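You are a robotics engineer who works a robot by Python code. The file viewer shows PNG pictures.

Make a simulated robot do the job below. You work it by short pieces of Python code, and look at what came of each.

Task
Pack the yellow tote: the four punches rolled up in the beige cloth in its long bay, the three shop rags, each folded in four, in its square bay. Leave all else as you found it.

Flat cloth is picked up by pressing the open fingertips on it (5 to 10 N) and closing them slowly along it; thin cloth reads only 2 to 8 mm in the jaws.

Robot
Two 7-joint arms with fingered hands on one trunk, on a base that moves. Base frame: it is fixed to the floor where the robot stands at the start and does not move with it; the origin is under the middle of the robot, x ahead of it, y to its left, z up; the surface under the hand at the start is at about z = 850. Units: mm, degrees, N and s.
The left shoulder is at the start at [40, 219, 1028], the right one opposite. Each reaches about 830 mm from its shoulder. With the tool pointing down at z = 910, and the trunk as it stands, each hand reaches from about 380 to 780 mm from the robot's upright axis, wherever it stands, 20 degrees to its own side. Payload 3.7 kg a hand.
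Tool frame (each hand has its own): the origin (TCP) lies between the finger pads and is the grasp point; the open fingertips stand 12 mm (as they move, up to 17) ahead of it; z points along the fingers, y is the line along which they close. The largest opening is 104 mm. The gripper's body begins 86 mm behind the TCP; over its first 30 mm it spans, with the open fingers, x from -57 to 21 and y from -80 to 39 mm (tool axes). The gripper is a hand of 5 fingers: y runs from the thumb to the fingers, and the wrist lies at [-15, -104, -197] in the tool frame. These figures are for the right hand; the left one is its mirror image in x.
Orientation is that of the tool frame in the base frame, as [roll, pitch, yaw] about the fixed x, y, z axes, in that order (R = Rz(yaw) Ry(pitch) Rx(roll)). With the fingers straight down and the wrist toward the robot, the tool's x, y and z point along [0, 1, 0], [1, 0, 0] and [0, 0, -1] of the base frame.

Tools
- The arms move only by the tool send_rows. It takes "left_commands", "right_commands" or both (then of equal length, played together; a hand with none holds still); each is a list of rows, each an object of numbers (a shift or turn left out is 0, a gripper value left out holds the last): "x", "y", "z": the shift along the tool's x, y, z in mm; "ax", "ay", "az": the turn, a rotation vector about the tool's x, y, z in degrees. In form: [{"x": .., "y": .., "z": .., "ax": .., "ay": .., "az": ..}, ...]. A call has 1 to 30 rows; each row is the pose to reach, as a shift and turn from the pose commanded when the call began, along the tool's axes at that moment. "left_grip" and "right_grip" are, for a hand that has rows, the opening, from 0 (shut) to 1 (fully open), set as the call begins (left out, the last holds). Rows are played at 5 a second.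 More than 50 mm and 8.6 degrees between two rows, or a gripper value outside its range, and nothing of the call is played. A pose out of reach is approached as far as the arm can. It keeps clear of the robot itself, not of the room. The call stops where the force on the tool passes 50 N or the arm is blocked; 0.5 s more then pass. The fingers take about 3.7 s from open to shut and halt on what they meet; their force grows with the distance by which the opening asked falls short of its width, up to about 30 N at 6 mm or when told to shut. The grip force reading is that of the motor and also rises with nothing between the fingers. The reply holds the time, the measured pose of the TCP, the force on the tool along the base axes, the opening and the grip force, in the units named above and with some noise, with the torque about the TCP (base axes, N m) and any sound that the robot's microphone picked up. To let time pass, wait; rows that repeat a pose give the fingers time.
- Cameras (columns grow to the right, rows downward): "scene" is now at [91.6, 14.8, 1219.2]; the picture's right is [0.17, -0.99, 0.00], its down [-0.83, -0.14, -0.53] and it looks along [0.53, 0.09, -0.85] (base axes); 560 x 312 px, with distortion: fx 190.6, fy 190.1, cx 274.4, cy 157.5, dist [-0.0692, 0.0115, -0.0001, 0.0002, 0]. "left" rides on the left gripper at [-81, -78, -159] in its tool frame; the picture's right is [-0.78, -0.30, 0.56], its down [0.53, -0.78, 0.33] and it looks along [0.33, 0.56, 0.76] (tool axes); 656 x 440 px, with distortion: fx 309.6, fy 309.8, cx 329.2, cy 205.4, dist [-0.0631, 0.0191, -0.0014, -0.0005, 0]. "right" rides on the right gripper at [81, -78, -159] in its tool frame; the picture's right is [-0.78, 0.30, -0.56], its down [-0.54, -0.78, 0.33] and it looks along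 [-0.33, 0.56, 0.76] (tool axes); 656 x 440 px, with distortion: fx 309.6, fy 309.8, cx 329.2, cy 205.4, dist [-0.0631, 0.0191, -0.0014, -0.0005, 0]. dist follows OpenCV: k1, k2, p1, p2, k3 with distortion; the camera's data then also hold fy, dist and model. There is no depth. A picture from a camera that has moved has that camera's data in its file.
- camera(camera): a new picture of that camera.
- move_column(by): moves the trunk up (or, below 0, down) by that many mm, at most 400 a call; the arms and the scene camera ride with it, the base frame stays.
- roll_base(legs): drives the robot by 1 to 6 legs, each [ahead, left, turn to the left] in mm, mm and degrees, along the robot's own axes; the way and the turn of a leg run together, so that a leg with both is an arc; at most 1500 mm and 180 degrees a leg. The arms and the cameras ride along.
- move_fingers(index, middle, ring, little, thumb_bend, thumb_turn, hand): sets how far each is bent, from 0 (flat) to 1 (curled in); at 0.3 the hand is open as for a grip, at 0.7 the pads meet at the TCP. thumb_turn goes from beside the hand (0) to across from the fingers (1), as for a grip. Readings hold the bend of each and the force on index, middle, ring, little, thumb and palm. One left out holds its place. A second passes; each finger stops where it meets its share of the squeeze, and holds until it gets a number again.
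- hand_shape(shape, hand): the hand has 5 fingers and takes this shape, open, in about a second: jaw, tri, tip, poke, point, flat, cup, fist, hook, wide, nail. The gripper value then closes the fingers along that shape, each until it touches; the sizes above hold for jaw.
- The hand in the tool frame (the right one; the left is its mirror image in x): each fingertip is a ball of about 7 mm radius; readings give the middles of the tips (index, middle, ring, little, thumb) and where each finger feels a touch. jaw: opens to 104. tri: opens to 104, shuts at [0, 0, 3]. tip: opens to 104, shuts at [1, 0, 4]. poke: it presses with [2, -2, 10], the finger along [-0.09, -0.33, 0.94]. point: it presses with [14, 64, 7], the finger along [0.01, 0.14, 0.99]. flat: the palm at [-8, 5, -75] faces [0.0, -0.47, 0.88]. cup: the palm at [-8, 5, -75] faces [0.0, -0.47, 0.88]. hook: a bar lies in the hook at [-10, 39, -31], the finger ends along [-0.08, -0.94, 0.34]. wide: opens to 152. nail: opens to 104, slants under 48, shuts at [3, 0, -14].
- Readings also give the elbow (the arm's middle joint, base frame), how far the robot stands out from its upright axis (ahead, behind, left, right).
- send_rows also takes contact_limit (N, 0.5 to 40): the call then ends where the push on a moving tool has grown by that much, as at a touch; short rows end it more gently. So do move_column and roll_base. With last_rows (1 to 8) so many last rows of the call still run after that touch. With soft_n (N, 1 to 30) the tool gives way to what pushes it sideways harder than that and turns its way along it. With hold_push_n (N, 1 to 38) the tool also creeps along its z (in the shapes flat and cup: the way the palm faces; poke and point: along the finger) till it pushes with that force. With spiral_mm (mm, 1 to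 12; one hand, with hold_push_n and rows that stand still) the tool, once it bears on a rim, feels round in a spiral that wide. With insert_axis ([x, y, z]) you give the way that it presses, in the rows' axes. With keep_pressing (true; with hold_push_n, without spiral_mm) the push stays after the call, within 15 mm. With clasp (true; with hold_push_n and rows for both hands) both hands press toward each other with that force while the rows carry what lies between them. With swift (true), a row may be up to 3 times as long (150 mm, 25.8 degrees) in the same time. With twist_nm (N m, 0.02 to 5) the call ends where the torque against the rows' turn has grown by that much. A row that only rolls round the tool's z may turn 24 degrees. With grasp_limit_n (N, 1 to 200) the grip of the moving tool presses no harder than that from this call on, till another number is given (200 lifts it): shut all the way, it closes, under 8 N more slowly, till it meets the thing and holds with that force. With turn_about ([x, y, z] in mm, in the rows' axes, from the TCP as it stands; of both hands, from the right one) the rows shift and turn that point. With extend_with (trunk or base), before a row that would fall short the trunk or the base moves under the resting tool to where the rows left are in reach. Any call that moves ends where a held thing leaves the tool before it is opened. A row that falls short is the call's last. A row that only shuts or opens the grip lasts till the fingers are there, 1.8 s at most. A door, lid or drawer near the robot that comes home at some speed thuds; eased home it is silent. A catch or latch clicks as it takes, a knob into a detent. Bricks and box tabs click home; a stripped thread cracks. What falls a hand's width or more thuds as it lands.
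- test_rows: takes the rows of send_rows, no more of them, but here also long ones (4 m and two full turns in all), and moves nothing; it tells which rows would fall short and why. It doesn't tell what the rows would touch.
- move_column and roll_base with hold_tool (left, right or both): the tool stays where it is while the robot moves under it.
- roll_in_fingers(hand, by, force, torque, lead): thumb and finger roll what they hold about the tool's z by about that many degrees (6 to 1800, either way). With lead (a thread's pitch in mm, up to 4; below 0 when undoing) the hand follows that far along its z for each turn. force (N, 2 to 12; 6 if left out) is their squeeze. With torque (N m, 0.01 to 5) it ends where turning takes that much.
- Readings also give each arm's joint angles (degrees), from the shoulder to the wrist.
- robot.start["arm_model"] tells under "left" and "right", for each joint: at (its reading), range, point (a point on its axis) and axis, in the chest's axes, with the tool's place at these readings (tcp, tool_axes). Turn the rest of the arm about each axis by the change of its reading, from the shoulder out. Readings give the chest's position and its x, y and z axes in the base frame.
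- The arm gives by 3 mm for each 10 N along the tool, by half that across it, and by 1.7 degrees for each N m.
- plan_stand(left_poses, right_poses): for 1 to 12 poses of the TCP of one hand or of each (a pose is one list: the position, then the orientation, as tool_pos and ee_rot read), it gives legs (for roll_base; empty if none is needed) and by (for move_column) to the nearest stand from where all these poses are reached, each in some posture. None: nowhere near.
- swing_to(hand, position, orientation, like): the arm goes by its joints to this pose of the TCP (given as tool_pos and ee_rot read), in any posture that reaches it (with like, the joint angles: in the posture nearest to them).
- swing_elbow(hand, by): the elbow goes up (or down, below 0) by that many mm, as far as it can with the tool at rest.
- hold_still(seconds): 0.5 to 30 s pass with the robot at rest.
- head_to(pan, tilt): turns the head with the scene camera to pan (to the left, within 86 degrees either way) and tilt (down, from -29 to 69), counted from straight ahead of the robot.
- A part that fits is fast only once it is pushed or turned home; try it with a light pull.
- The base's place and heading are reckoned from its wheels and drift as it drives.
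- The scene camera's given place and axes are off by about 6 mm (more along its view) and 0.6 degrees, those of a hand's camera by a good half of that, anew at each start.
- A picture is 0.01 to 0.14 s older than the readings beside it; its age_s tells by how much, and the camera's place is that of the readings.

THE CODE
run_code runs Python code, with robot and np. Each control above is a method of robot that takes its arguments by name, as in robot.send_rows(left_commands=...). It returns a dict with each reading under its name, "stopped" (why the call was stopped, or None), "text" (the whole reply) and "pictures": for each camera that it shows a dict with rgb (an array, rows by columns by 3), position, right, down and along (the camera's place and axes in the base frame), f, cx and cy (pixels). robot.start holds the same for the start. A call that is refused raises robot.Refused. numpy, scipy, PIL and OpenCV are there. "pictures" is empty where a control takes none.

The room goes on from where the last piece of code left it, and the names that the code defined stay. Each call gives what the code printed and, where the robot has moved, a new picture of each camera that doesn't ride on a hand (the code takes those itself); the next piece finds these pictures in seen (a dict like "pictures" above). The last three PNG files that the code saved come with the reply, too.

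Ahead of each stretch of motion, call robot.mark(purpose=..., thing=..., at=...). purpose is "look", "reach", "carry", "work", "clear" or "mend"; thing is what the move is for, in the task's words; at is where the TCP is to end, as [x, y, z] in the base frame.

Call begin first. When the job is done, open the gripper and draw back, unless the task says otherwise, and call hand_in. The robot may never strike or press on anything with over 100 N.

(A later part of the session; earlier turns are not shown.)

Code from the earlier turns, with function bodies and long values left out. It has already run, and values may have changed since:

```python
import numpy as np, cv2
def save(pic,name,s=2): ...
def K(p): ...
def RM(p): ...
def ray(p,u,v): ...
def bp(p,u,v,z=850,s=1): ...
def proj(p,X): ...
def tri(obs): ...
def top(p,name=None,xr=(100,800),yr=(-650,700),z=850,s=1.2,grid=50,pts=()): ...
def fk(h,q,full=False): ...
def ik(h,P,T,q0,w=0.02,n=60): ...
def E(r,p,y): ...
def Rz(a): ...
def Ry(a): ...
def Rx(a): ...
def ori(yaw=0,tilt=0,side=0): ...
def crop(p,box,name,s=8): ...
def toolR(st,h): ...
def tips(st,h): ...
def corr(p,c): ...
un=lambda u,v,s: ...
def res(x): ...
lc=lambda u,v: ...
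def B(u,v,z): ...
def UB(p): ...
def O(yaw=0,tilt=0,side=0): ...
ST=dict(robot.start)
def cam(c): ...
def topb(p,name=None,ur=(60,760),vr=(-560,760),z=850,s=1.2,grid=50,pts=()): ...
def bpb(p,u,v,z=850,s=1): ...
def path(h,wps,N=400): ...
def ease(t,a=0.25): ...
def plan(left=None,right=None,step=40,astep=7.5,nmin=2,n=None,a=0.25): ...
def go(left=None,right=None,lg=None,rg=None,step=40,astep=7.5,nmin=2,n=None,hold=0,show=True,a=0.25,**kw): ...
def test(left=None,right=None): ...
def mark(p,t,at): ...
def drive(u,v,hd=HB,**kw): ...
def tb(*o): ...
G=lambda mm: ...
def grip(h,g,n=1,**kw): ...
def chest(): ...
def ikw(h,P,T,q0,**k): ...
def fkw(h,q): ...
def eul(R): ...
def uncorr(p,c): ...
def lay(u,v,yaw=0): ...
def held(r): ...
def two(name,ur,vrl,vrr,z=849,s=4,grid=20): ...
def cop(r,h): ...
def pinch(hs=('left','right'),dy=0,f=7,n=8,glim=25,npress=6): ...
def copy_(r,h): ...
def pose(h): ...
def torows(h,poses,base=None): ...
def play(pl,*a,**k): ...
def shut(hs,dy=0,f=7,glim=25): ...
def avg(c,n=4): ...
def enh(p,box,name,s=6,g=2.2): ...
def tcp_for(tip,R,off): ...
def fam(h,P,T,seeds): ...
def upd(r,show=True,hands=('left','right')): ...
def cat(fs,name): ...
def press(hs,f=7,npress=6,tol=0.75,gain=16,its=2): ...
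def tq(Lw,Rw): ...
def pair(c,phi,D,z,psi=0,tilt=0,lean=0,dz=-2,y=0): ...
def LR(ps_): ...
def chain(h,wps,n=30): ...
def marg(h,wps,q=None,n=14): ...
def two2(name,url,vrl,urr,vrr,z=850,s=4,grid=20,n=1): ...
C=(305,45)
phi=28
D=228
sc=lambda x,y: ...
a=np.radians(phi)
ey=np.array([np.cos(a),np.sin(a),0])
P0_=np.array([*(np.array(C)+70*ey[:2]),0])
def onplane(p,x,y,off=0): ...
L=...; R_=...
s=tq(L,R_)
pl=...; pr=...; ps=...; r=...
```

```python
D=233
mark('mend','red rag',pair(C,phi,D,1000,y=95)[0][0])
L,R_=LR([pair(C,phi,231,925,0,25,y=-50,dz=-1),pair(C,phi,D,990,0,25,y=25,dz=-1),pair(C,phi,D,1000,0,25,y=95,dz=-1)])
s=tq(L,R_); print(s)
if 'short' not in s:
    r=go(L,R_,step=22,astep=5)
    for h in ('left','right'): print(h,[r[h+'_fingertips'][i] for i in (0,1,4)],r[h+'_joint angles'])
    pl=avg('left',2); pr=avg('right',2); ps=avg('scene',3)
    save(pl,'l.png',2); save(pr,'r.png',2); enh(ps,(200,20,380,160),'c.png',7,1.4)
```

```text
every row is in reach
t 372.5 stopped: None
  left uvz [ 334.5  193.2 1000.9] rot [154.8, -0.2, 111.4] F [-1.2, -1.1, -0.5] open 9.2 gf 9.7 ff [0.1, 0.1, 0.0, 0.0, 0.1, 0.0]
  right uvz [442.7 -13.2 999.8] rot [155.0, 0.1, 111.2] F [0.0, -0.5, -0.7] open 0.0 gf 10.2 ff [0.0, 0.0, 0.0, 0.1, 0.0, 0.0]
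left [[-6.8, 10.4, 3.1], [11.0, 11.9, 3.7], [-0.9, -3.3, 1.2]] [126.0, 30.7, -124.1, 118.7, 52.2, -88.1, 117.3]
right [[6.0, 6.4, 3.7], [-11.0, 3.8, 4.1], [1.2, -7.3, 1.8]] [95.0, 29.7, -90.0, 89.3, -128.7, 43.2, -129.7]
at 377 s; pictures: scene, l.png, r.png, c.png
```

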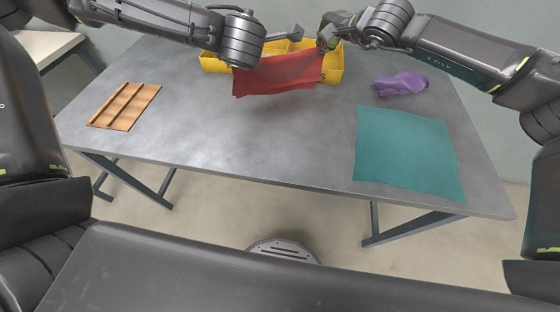

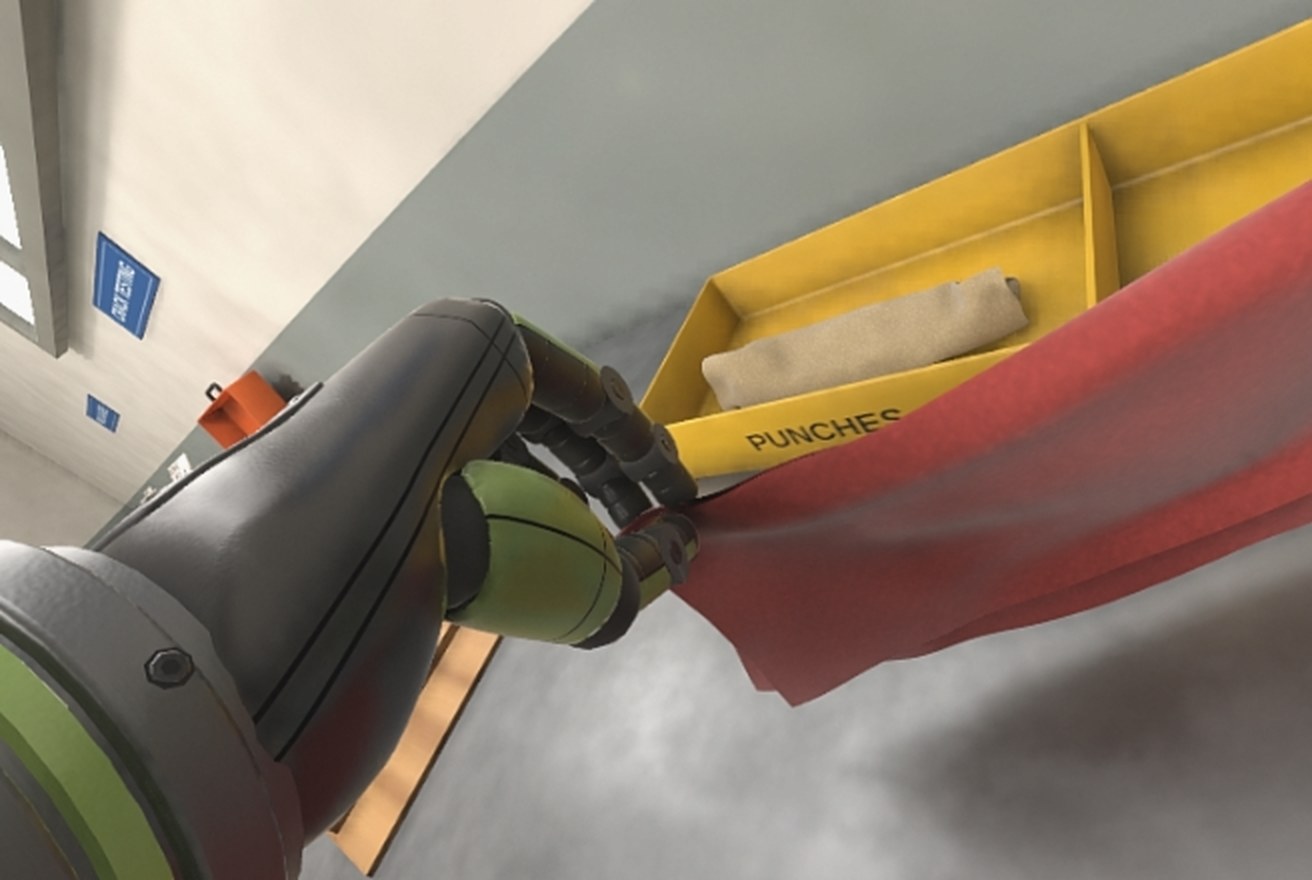

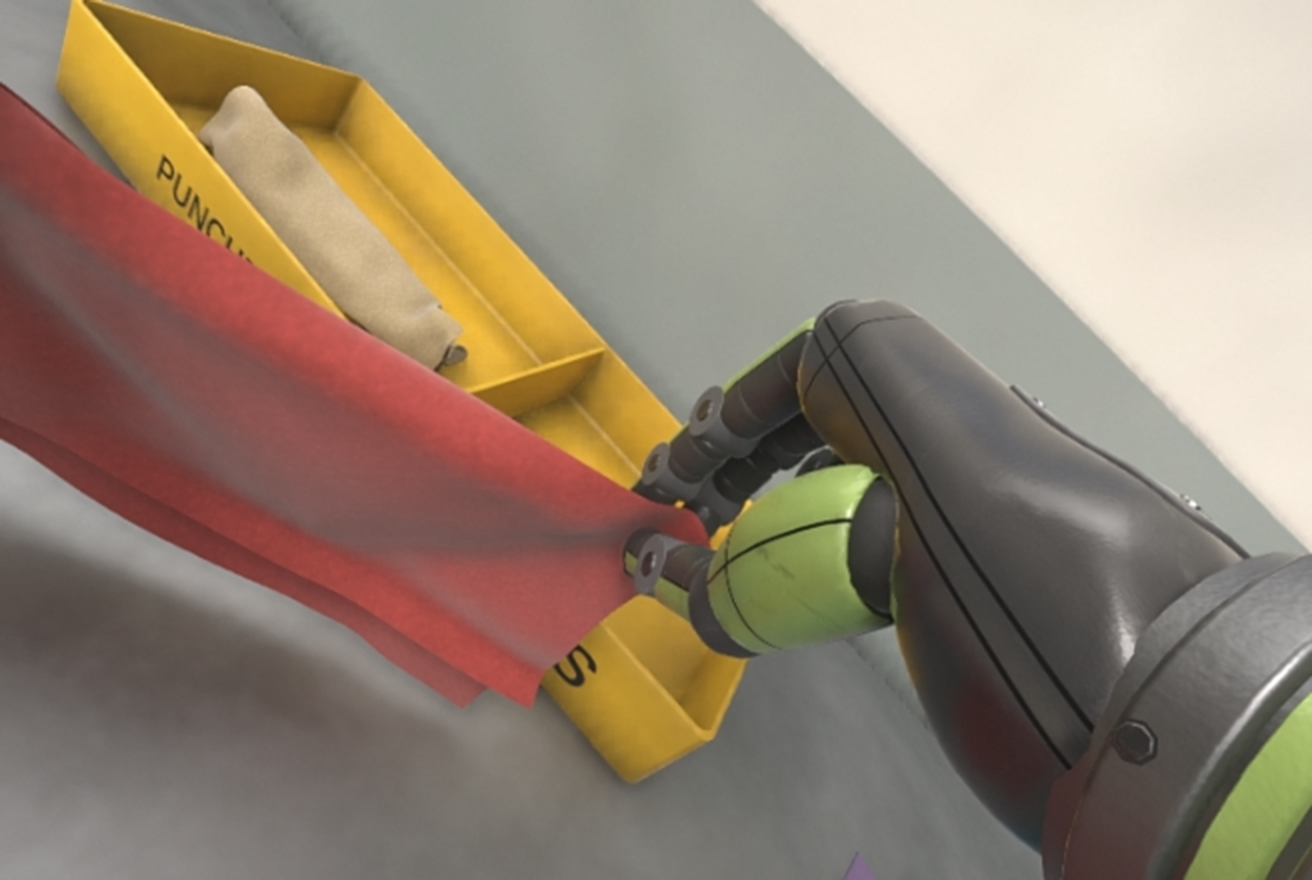

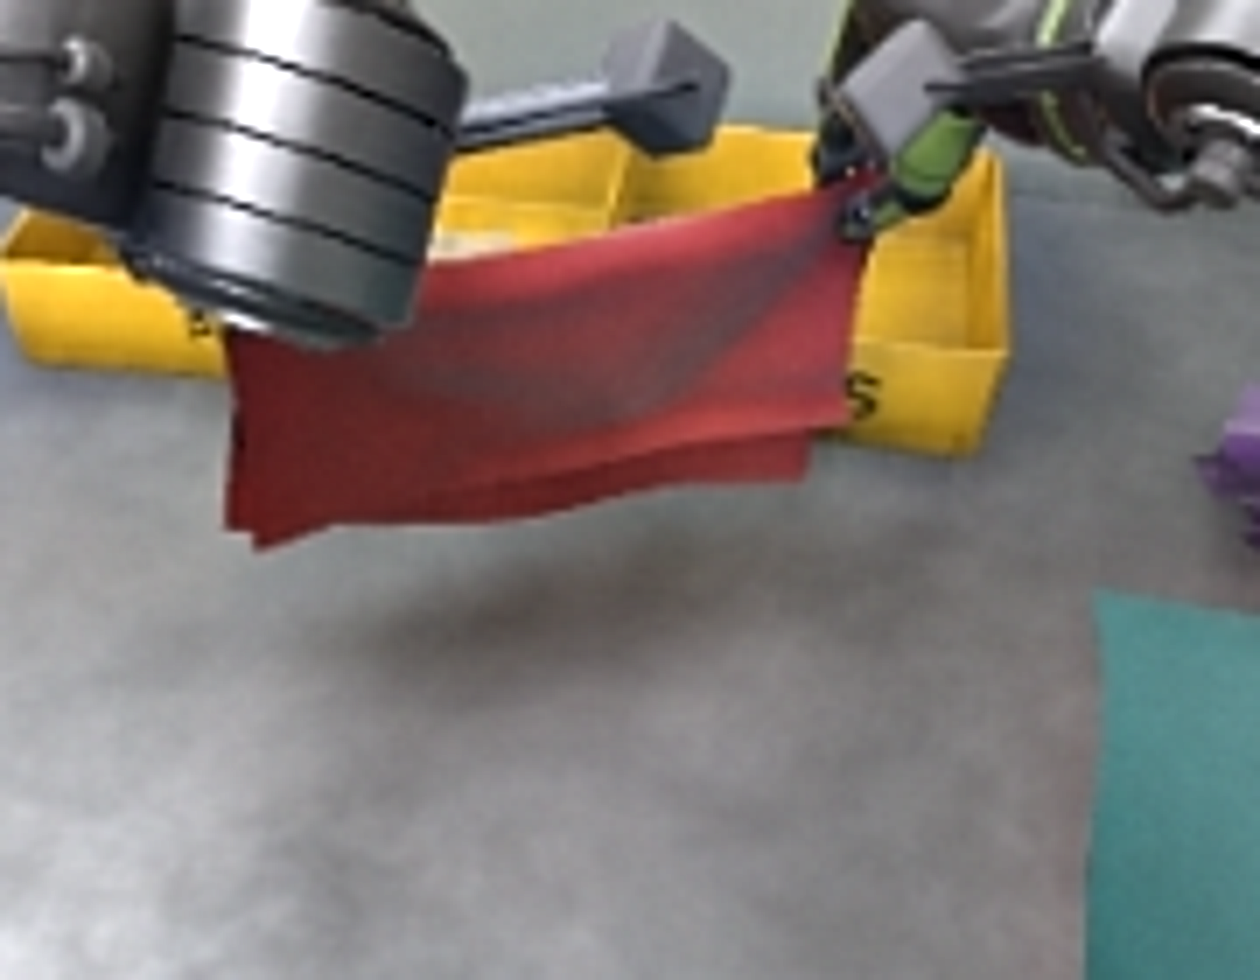

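```python
sc=lambda x,y:(ps,200+x/7,20+y/7,1)
c0=np.array([*(np.array(C)+95*ey[:2]),0]); ex=np.array([-ey[1],ey[0],0])
def loc(X): return np.array([(X-c0)@ex,(X-c0)@ey,X[2]]).round()
for nm,o in dict(nL=((pl,795,706,2),sc(258,550)),fL=((pl,758,690,2),sc(226,527)),nR=((pr,530,708,2),sc(848,424)),fR=((pr,466,708,2),sc(803,479))).items():
    X,e=tb(*o); print(nm,loc(X),e)
def curve(pa,A,pb,Bc):
    Bc=np.array(Bc,float); tt=np.linspace(0,len(Bc)-1,120); Bd=np.c_[np.interp(tt,range(len(Bc)),Bc[:,0]),np.interp(tt,range(len(Bc)),Bc[:,1])]
    for a in A:
        out=[tb((pa,a[0],a[1],2),pb(*b)) for b in Bd]; es=[max(o[1]) for o in out]; i=int(np.argmin(es)); print('  ',loc(out[i][0]),es[i])
print('near edge'); curve(pr,[(0,415),(200,520),(350,595),(450,668)],sc,[(258,550),(330,522),(420,495),(540,470),(620,455),(700,440),(848,424)])
print('far edge'); curve(pr,[(0,440),(200,560),(350,630)],sc,[(330,525),(500,522),(600,502),(680,485),(803,479)])
```

```text
nL [142.   2. 886.] [2.5, 2.5]
fL [153.  10. 895.] [2.6, 2.6]
nR [-136.   -7.  893.] [0.5, 0.5]
fR [-123.    3.  857.] [0.3, 0.3]
near edge
   [ 65.   6. 895.] 0.1
   [  1.   3. 895.] 0.0
   [-55.   4. 892.] 0.0
   [-98. -10. 899.] 0.4
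far edge
   [ 68.  12. 874.] 0.0
   [ -4.   8. 866.] 0.1
   [-64.  10. 862.] 0.2
at 377 s; pictures: none, as the robot has not moved
```

```python
mark('work','red rag',pair(C,phi,D,873,y=-75)[0][0])
L,R_=LR([pair(C,phi,D,966,0,25,y=74,dz=-1),pair(C,phi,D,955,0,25,y=48,dz=-1),pair(C,phi,D,945,0,25,y=12,dz=-1),pair(C,phi,D,907,0,24,y=-36,dz=-1),pair(C,phi,D,873,0,23,y=-73,dz=-1)])
s=tq(L,R_); print(s)
if 'short' not in s:
    r=go(L,R_,step=16,astep=5)
    for h in ('left','right'): print(h,[r[h+'_fingertips'][i] for i in (0,1,4)],r[h+'_joint angles'])
    pl=avg('left',2); pr=avg('right',2); ps=avg('scene',3)
    save(pl,'l.png',2); save(pr,'r.png',2); enh(ps,(200,60,380,200),'c.png',7,1.4)
```

```text
every row is in reach
t 382.9 stopped: None
  left uvz [184.9 112.6 873. ] rot [156.9, 0.3, 111.4] F [-1.0, -1.0, -0.4] open 9.2 gf 10.0 ff [0.0, 0.0, 0.1, 0.1, 0.1, 0.0]
  right uvz [295.4 -92.5 871.5] rot [157.1, 0.0, 111.3] F [0.1, -0.7, -0.7] open 0.0 gf 9.8 ff [0.1, 0.1, 0.0, 0.0, 0.1, 0.1]
left [[-6.8, 10.4, 3.1], [11.0, 11.9, 3.7], [-0.9, -3.3, 1.2]] [106.4, 8.6, -123.0, 135.2, 54.4, -112.3, 155.8]
right [[6.0, 6.4, 3.7], [-11.0, 3.8, 4.1], [1.2, -7.3, 1.8]] [75.9, 53.8, -91.1, 124.6, -157.6, 47.7, -112.2]
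at 383 s; pictures: scene, l.png, r.png, c.png
```

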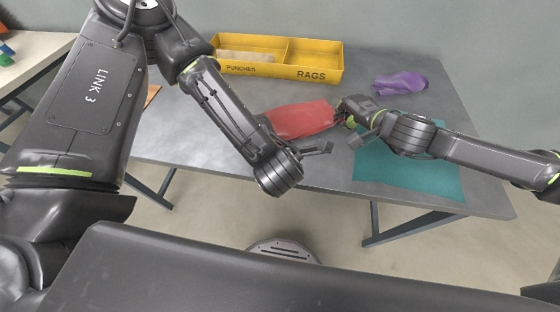

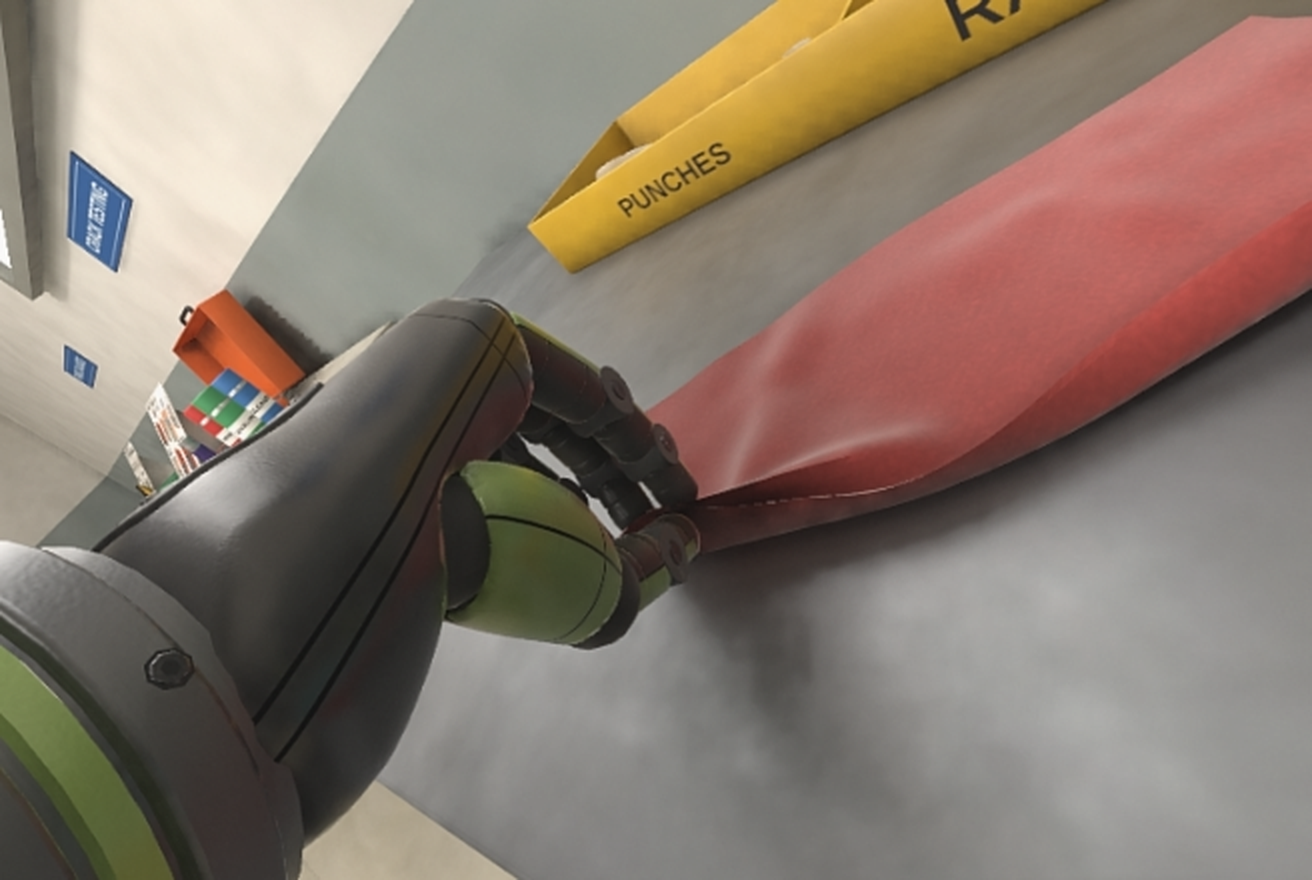

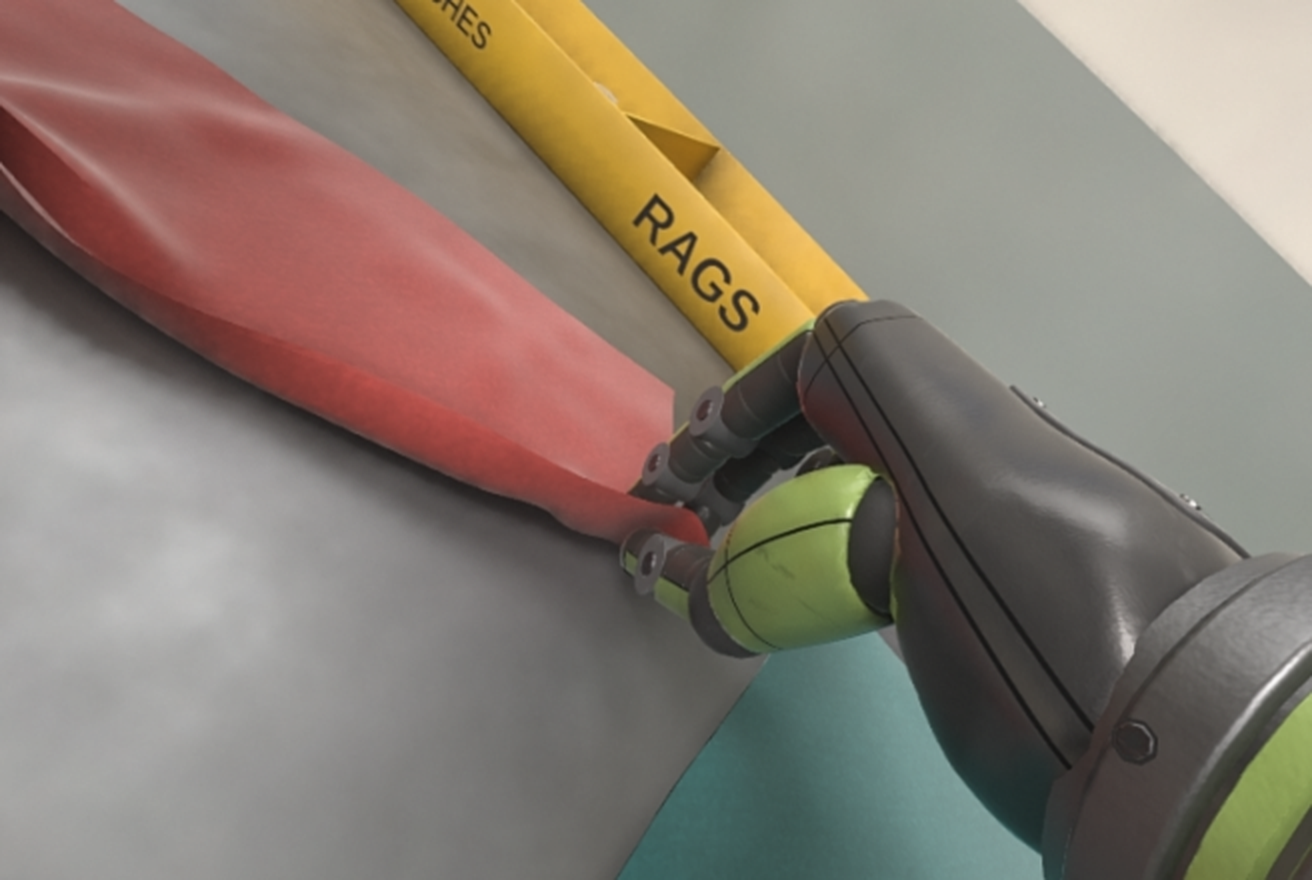

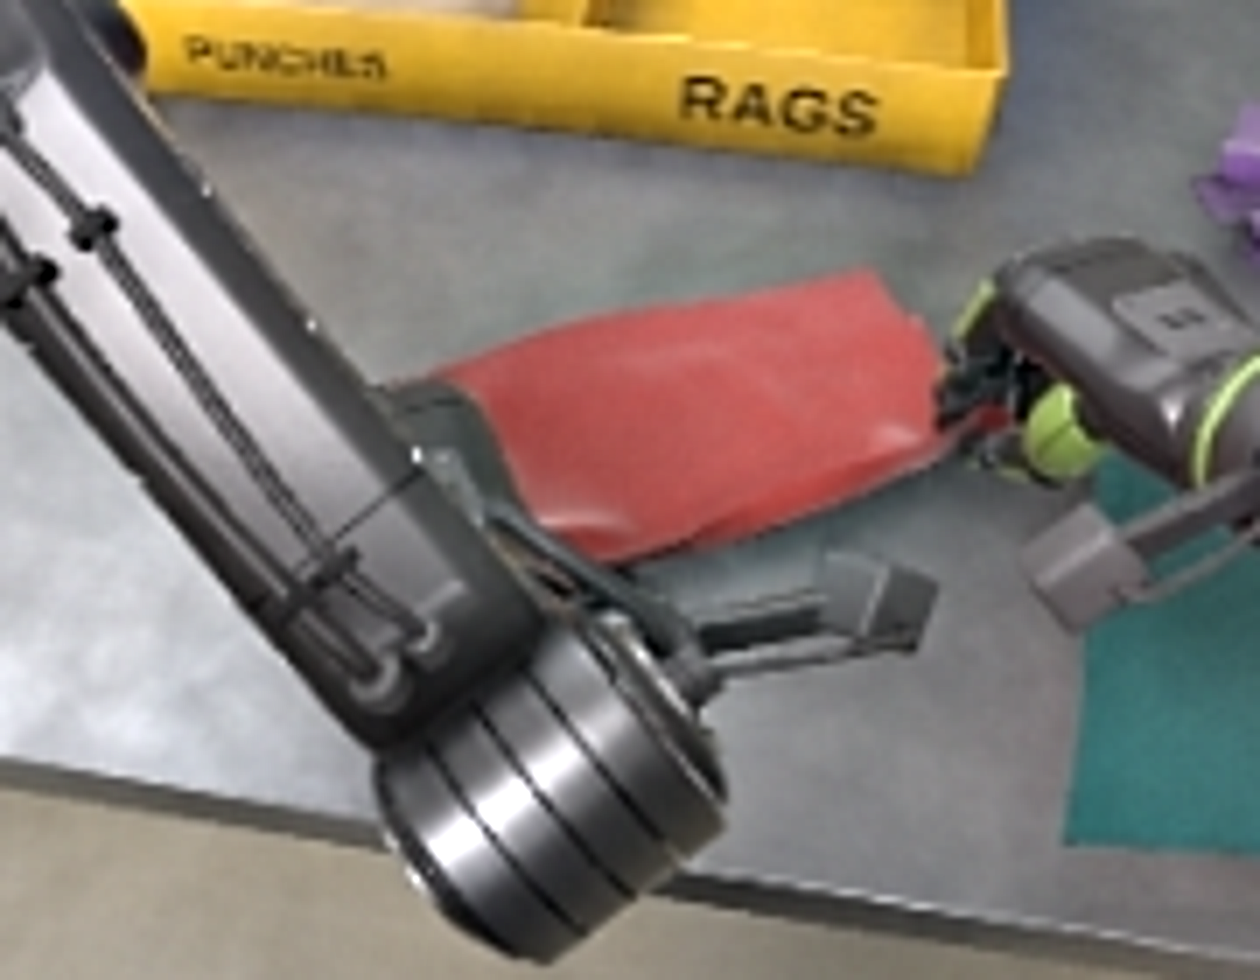

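```python
SPH=[((86,-86,-170),22),((58,-90,-172),12),((30,-95,-175),14),((-15,-104,-197),56),((-15,-70,-150),42),((-17,-20,-105),40),((12,26,-88),13),((-16,28,-90),14),((-45,25,-84),13),((2,-50,-80),20),((9,40,-45),10),((-44,32,-45),10),((6,27,4),7),((-43,28,-12),7),((-28,27,0),7),((0,-28,3),7),((0,-42,-30),11)]
def hs_(h,P,R):
    return np.array([P+R@(np.array(c,float)*([-1,1,1] if h=='left' else 1)) for c,_ in SPH]),np.array([r for _,r in SPH])
def gap(l,r_):
    a,ra=hs_('left',*l); b,rb=hs_('right',*r_); d=np.linalg.norm(a[:,None]-b[None],axis=2)-ra[:,None]-rb[None]; i=np.unravel_index(d.argmin(),d.shape); return round(float(d.min()),1),int(i[0]),int(i[1])
def pgap(L,R_):
    p=plan(L,R_,step=10,astep=3); return min(gap(l,r_) for l,r_ in zip(p['left'],p['right']))
print('stage2',gap(*pair((0,0),0,110,0,20,0,9)),'bay',gap(*pair((0,0),0,100,0,35)))
mark('clear','red rag',pair(C,phi,D,925,y=-60)[0][0])
L,R_=LR([pair(C,phi,D,879,0,22,y=-76,dz=-1),pair(C,phi,D+6,900,0,15,y=-76,dz=-1),pair(C,phi-12,D+10,935,6,4,y=-50,dz=-1)])
s=tq(L,R_); print(s,pgap(L,R_))
if 'short' not in s:
    r=grip(('left','right'),G(24),n=3)
    r=go(L,R_,lg=G(46),rg=G(46),step=16,astep=5)
    pl=avg('left',2); pr=avg('right',2); ps=avg('scene',3)
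    topb(pl,'a.png',ur=(130,470),vr=(-140,240),z=852,s=2.6,grid=20); topb(pr,'b.png',ur=(130,470),vr=(-140,240),z=852,s=2.6,grid=20); enh(ps,(200,60,380,200),'c.png',7,1.4)
```

```text
stage2 (15.2, 0, 0) bay (13.8, 0, 0)
every row is in reach (17.2, 0, 0)
t 384.7 stopped: None
  left uvz [185.  112.8 873.1] rot [156.9, 0.3, 111.4] F [-1.1, -0.9, -0.4] open 22.1 gf 0.1 ff [0.0, 0.1, 0.0, 0.1, 0.0, 0.0]
  right uvz [295.4 -92.4 871.5] rot [157.1, 0.0, 111.3] F [0.0, -0.5, -0.8] open 24.4 gf 0.1 ff [0.1, 0.0, 0.1, 0.0, 0.1, 0.0]
t 387.9 stopped: None
  left uvz [224.1 147.9 934.6] rot [176.2, -0.5, 93.1] F [-0.3, -0.3, -0.2] open 43.4 gf 0.1 ff [0.0, 0.0, 0.1, 0.0, 0.1, 0.1]
  right uvz [290.5 -85.3 933.8] rot [176.0, 0.4, 105.3] F [-0.2, -0.3, 0.1] open 45.9 gf 0.0 ff [0.0, 0.0, 0.0, 0.0, 0.0, 0.0]
at 388 s; pictures: scene, a.png, b.png, c.png
```

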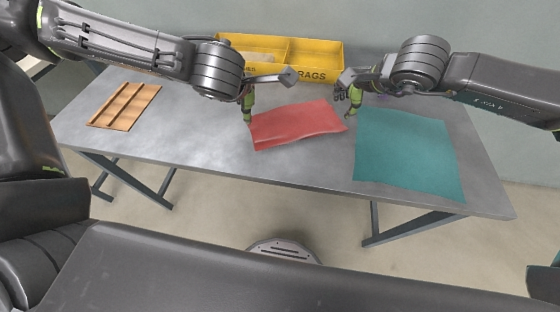

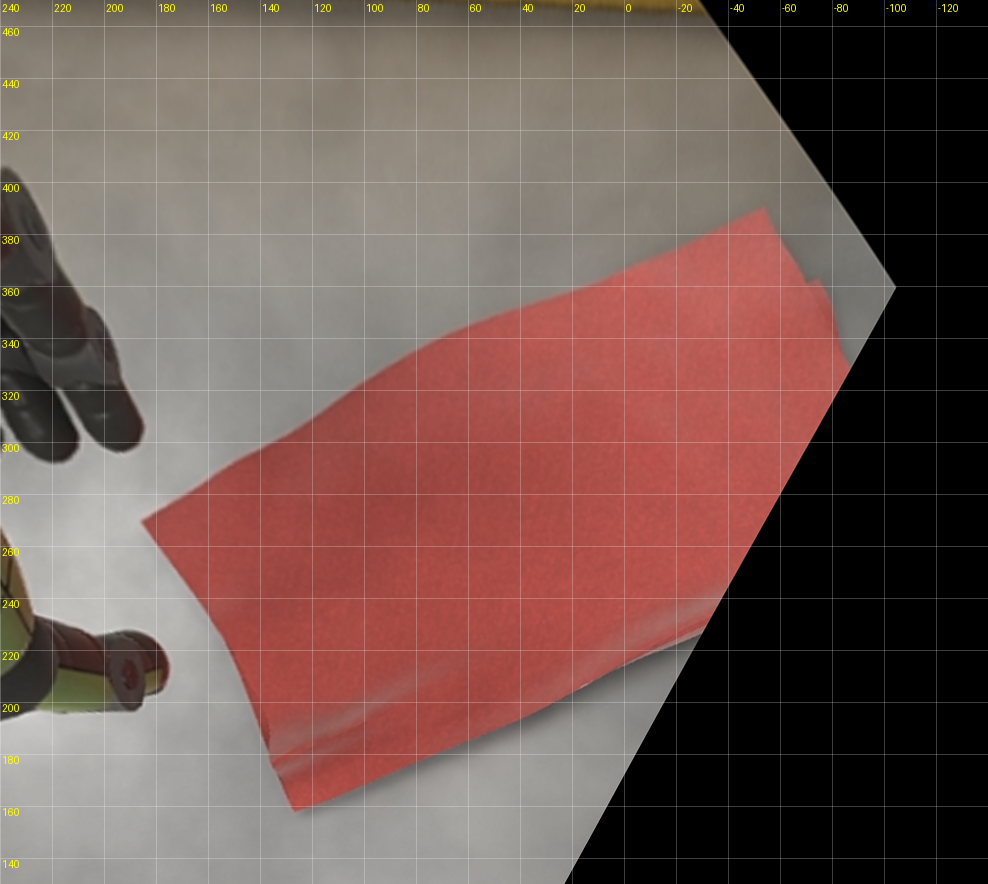

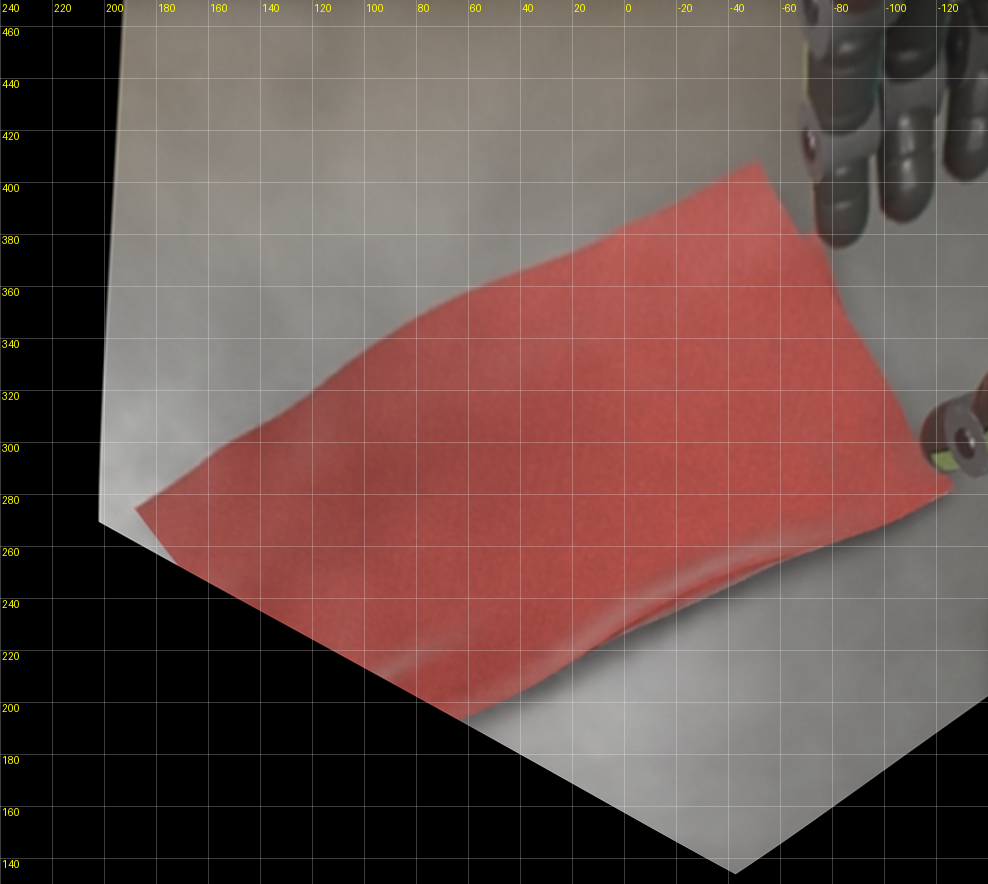

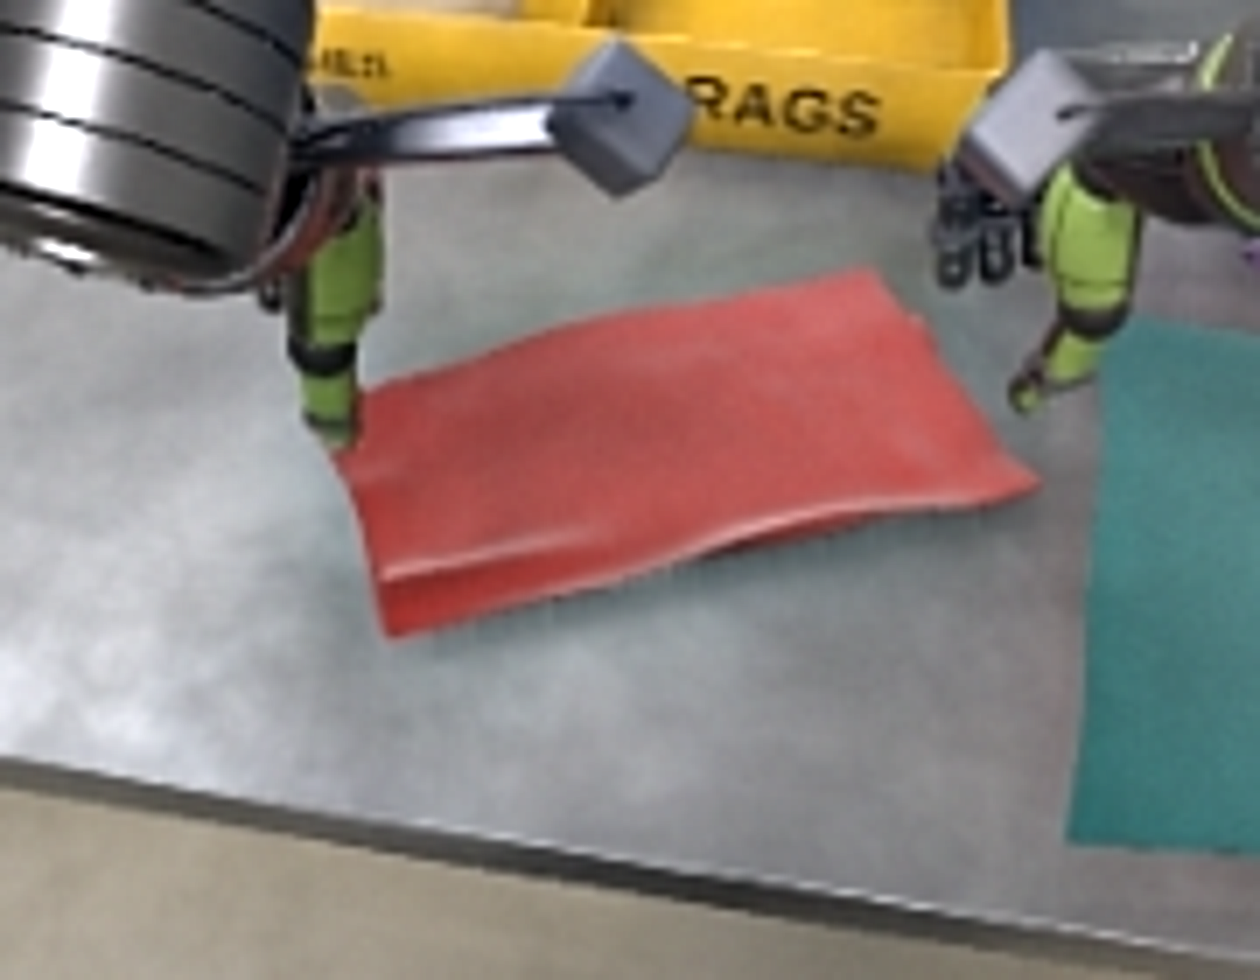

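```python
F0_=np.array([221.,0.]); a2=np.radians(30); e2=np.array([np.cos(a2),np.sin(a2)])
C2=F0_+e2*55.5; print(C2)
L,R_=LR([pair((272,30),-20,190,935,14,0,6,dz=-1),pair(C2,-50,115,915,15,0,14,dz=-1),pair(C2,-60,95,888,13,0,16,dz=-1)])
s=tq(L,R_); print(s,pgap(L,R_))
mark('reach','red rag',L[-1][0])
if 'short' not in s and pgap(L,R_)[0]>8:
    r=go(L,R_,lg=G(50),rg=G(50),step=24,astep=7)
    print(r['left_joint angles'],r['right_joint angles'])
    pl=avg('left',2); pr=avg('right',2); ps=avg('scene',3)
    pt=lambda h:[UB(t) for t in tips(ST,h)[[0,1,2,4]]]
    topb(pl,'a.png',ur=(140,420),vr=(-140,200),z=852,s=3,grid=20,pts=pt('left')); topb(pr,'b.png',ur=(140,420),vr=(-140,200),z=852,s=3,grid=20,pts=pt('right')); save(ps,'s.png',3)
```

```text
[269.06440991  27.75      ]
every row is in reach (19.9, 0, 0)
t 392.0 stopped: None
  left uvz [310.8  52.7 888. ] rot [179.9, 16.0, 10.4] F [0.7, 0.3, -0.2] open 49.8 gf 0.0 ff [0.0, 0.0, 0.1, 0.0, 0.0, 0.1]
  right uvz [228.2   4.1 887. ] rot [179.7, -15.9, 36.5] F [-0.2, -0.6, -0.2] open 49.3 gf 0.0 ff [0.0, 0.1, 0.0, 0.1, 0.0, 0.0]
[91.3, 29.8, -96.5, 75.7, 125.5, -59.6, -32.5] [100.6, 9.6, -104.2, 115.4, -115.6, 101.6, -22.8]
at 392 s; pictures: scene, a.png, b.png, s.png
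```

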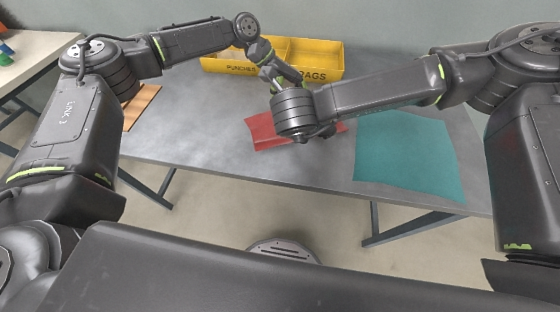

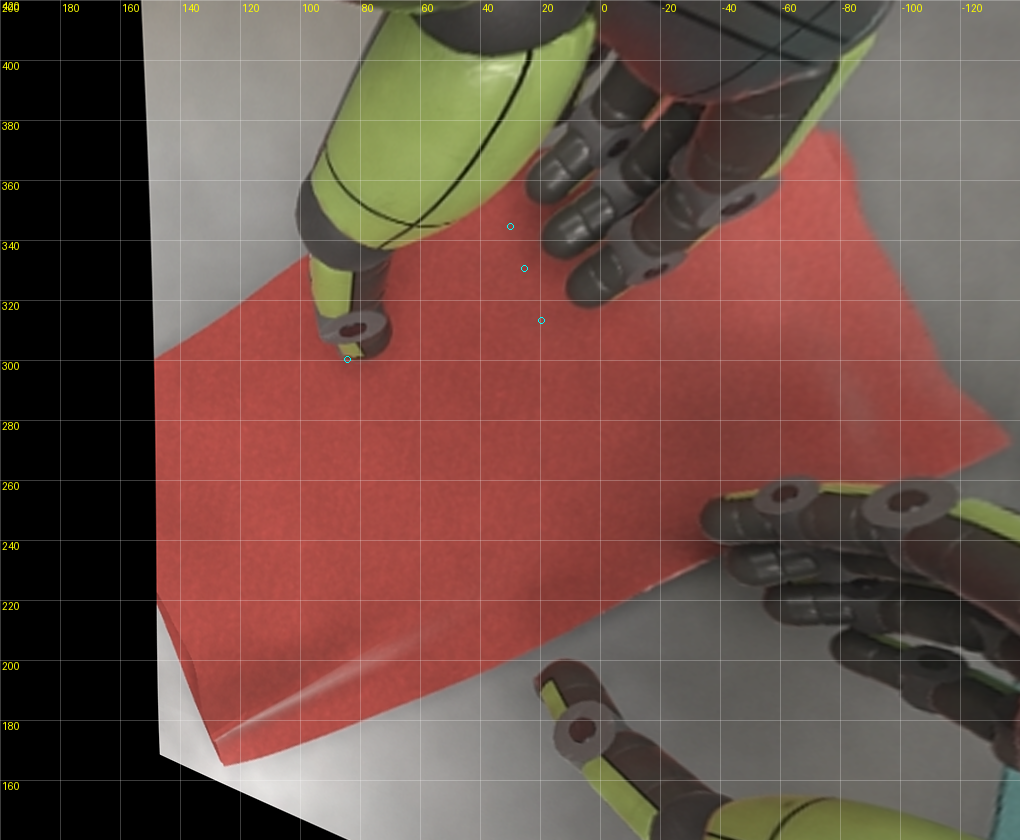

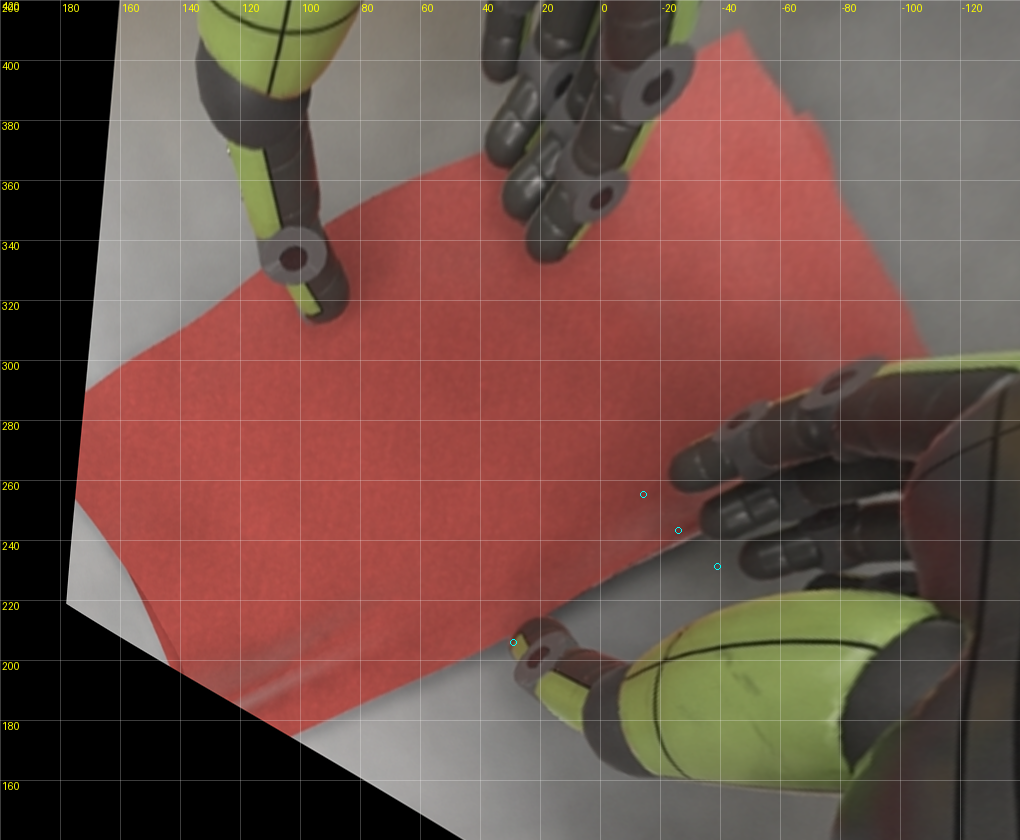

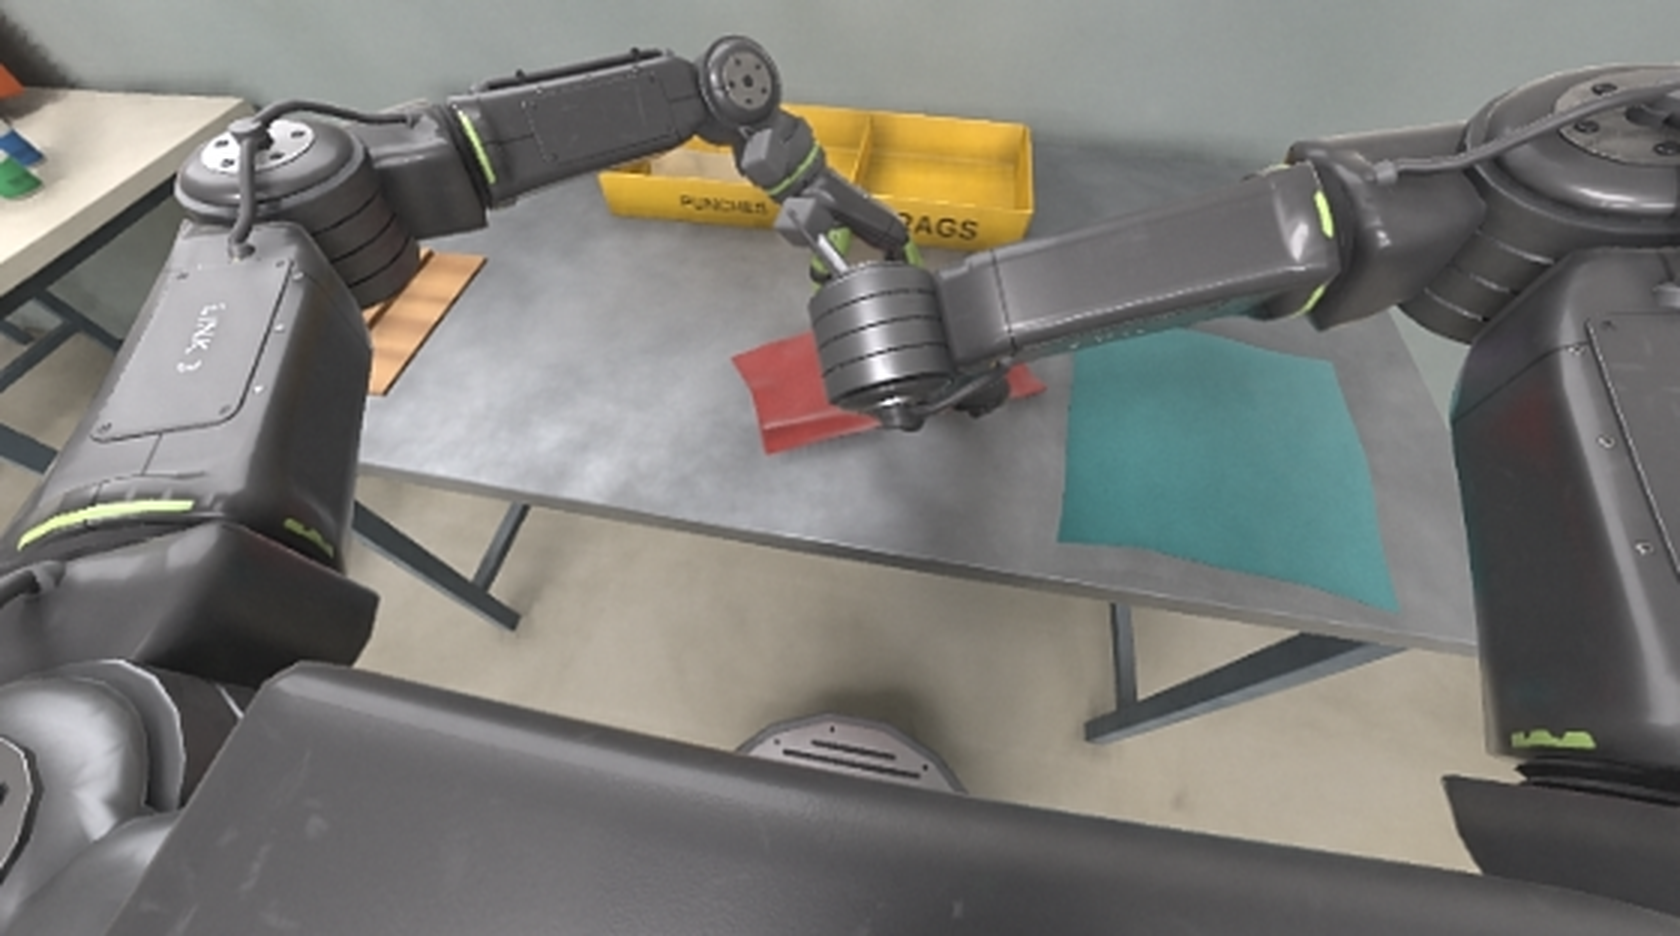

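```python
def RR(h,phi,psi,lean,tilt=0):
    return pair((0,0),phi,100,0,psi,tilt,lean)[0 if h=='left' else 1][1]
L=[(B(312.5,45,880),RR('left',-64,12,16)),(B(313,45,869.5),RR('left',-64,12,16))]
R_=[(B(235.5,8,880),RR('right',-64,12,16)),(B(235.5,8,868.5),RR('right',-64,12,16))]
print(pgap(L,R_))
mark('reach','red rag',B(312,44,865))
r=go(L,R_,step=8,contact_limit=5)
r=press(('left','right'),f=7,tol=0.6)
print(r.get('left_touch'),r.get('right_touch'),r['left_opening'],r['right_opening'])
pl=avg('left',2); pr=avg('right',2)
save(pl,'l.png',2); save(pr,'r.png',2)
```

```text
(7.5, 0, 0)
t 393.4 stopped: None
  left uvz [312.9  44.4 870. ] rot [179.7, 16.2, 7.2] F [0.8, 0.2, -0.1] open 49.8 gf 0.1 ff [0.1, 0.0, 0.1, 0.1, 0.0, 0.0]
  right uvz [235.2   8.3 867.9] rot [-179.9, -15.9, 31.2] F [0.0, -0.7, -0.2] open 49.3 gf 0.1 ff [0.1, 0.1, 0.0, 0.0, 0.0, 0.1]
  press {'left': (8.0, 34, [310.5, 42.7, 862.8]), 'right': (7.9, 32, [237.1, 9.7, 864.1])}
  press {'left': (6.6, 35, [310.1, 44.0, 863.2]), 'right': (7.5, 32, [236.8, 10.2, 864.0])}
  press {'left': (6.1, 36, [310.2, 44.0, 863.1]), 'right': (5.1, 39, [237.0, 10.1, 863.7])}
None [None, None, [-31.6, 33.3, 8.1], None, None] 50.4 50.1
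at 397 s; pictures: scene, l.png, r.png
```

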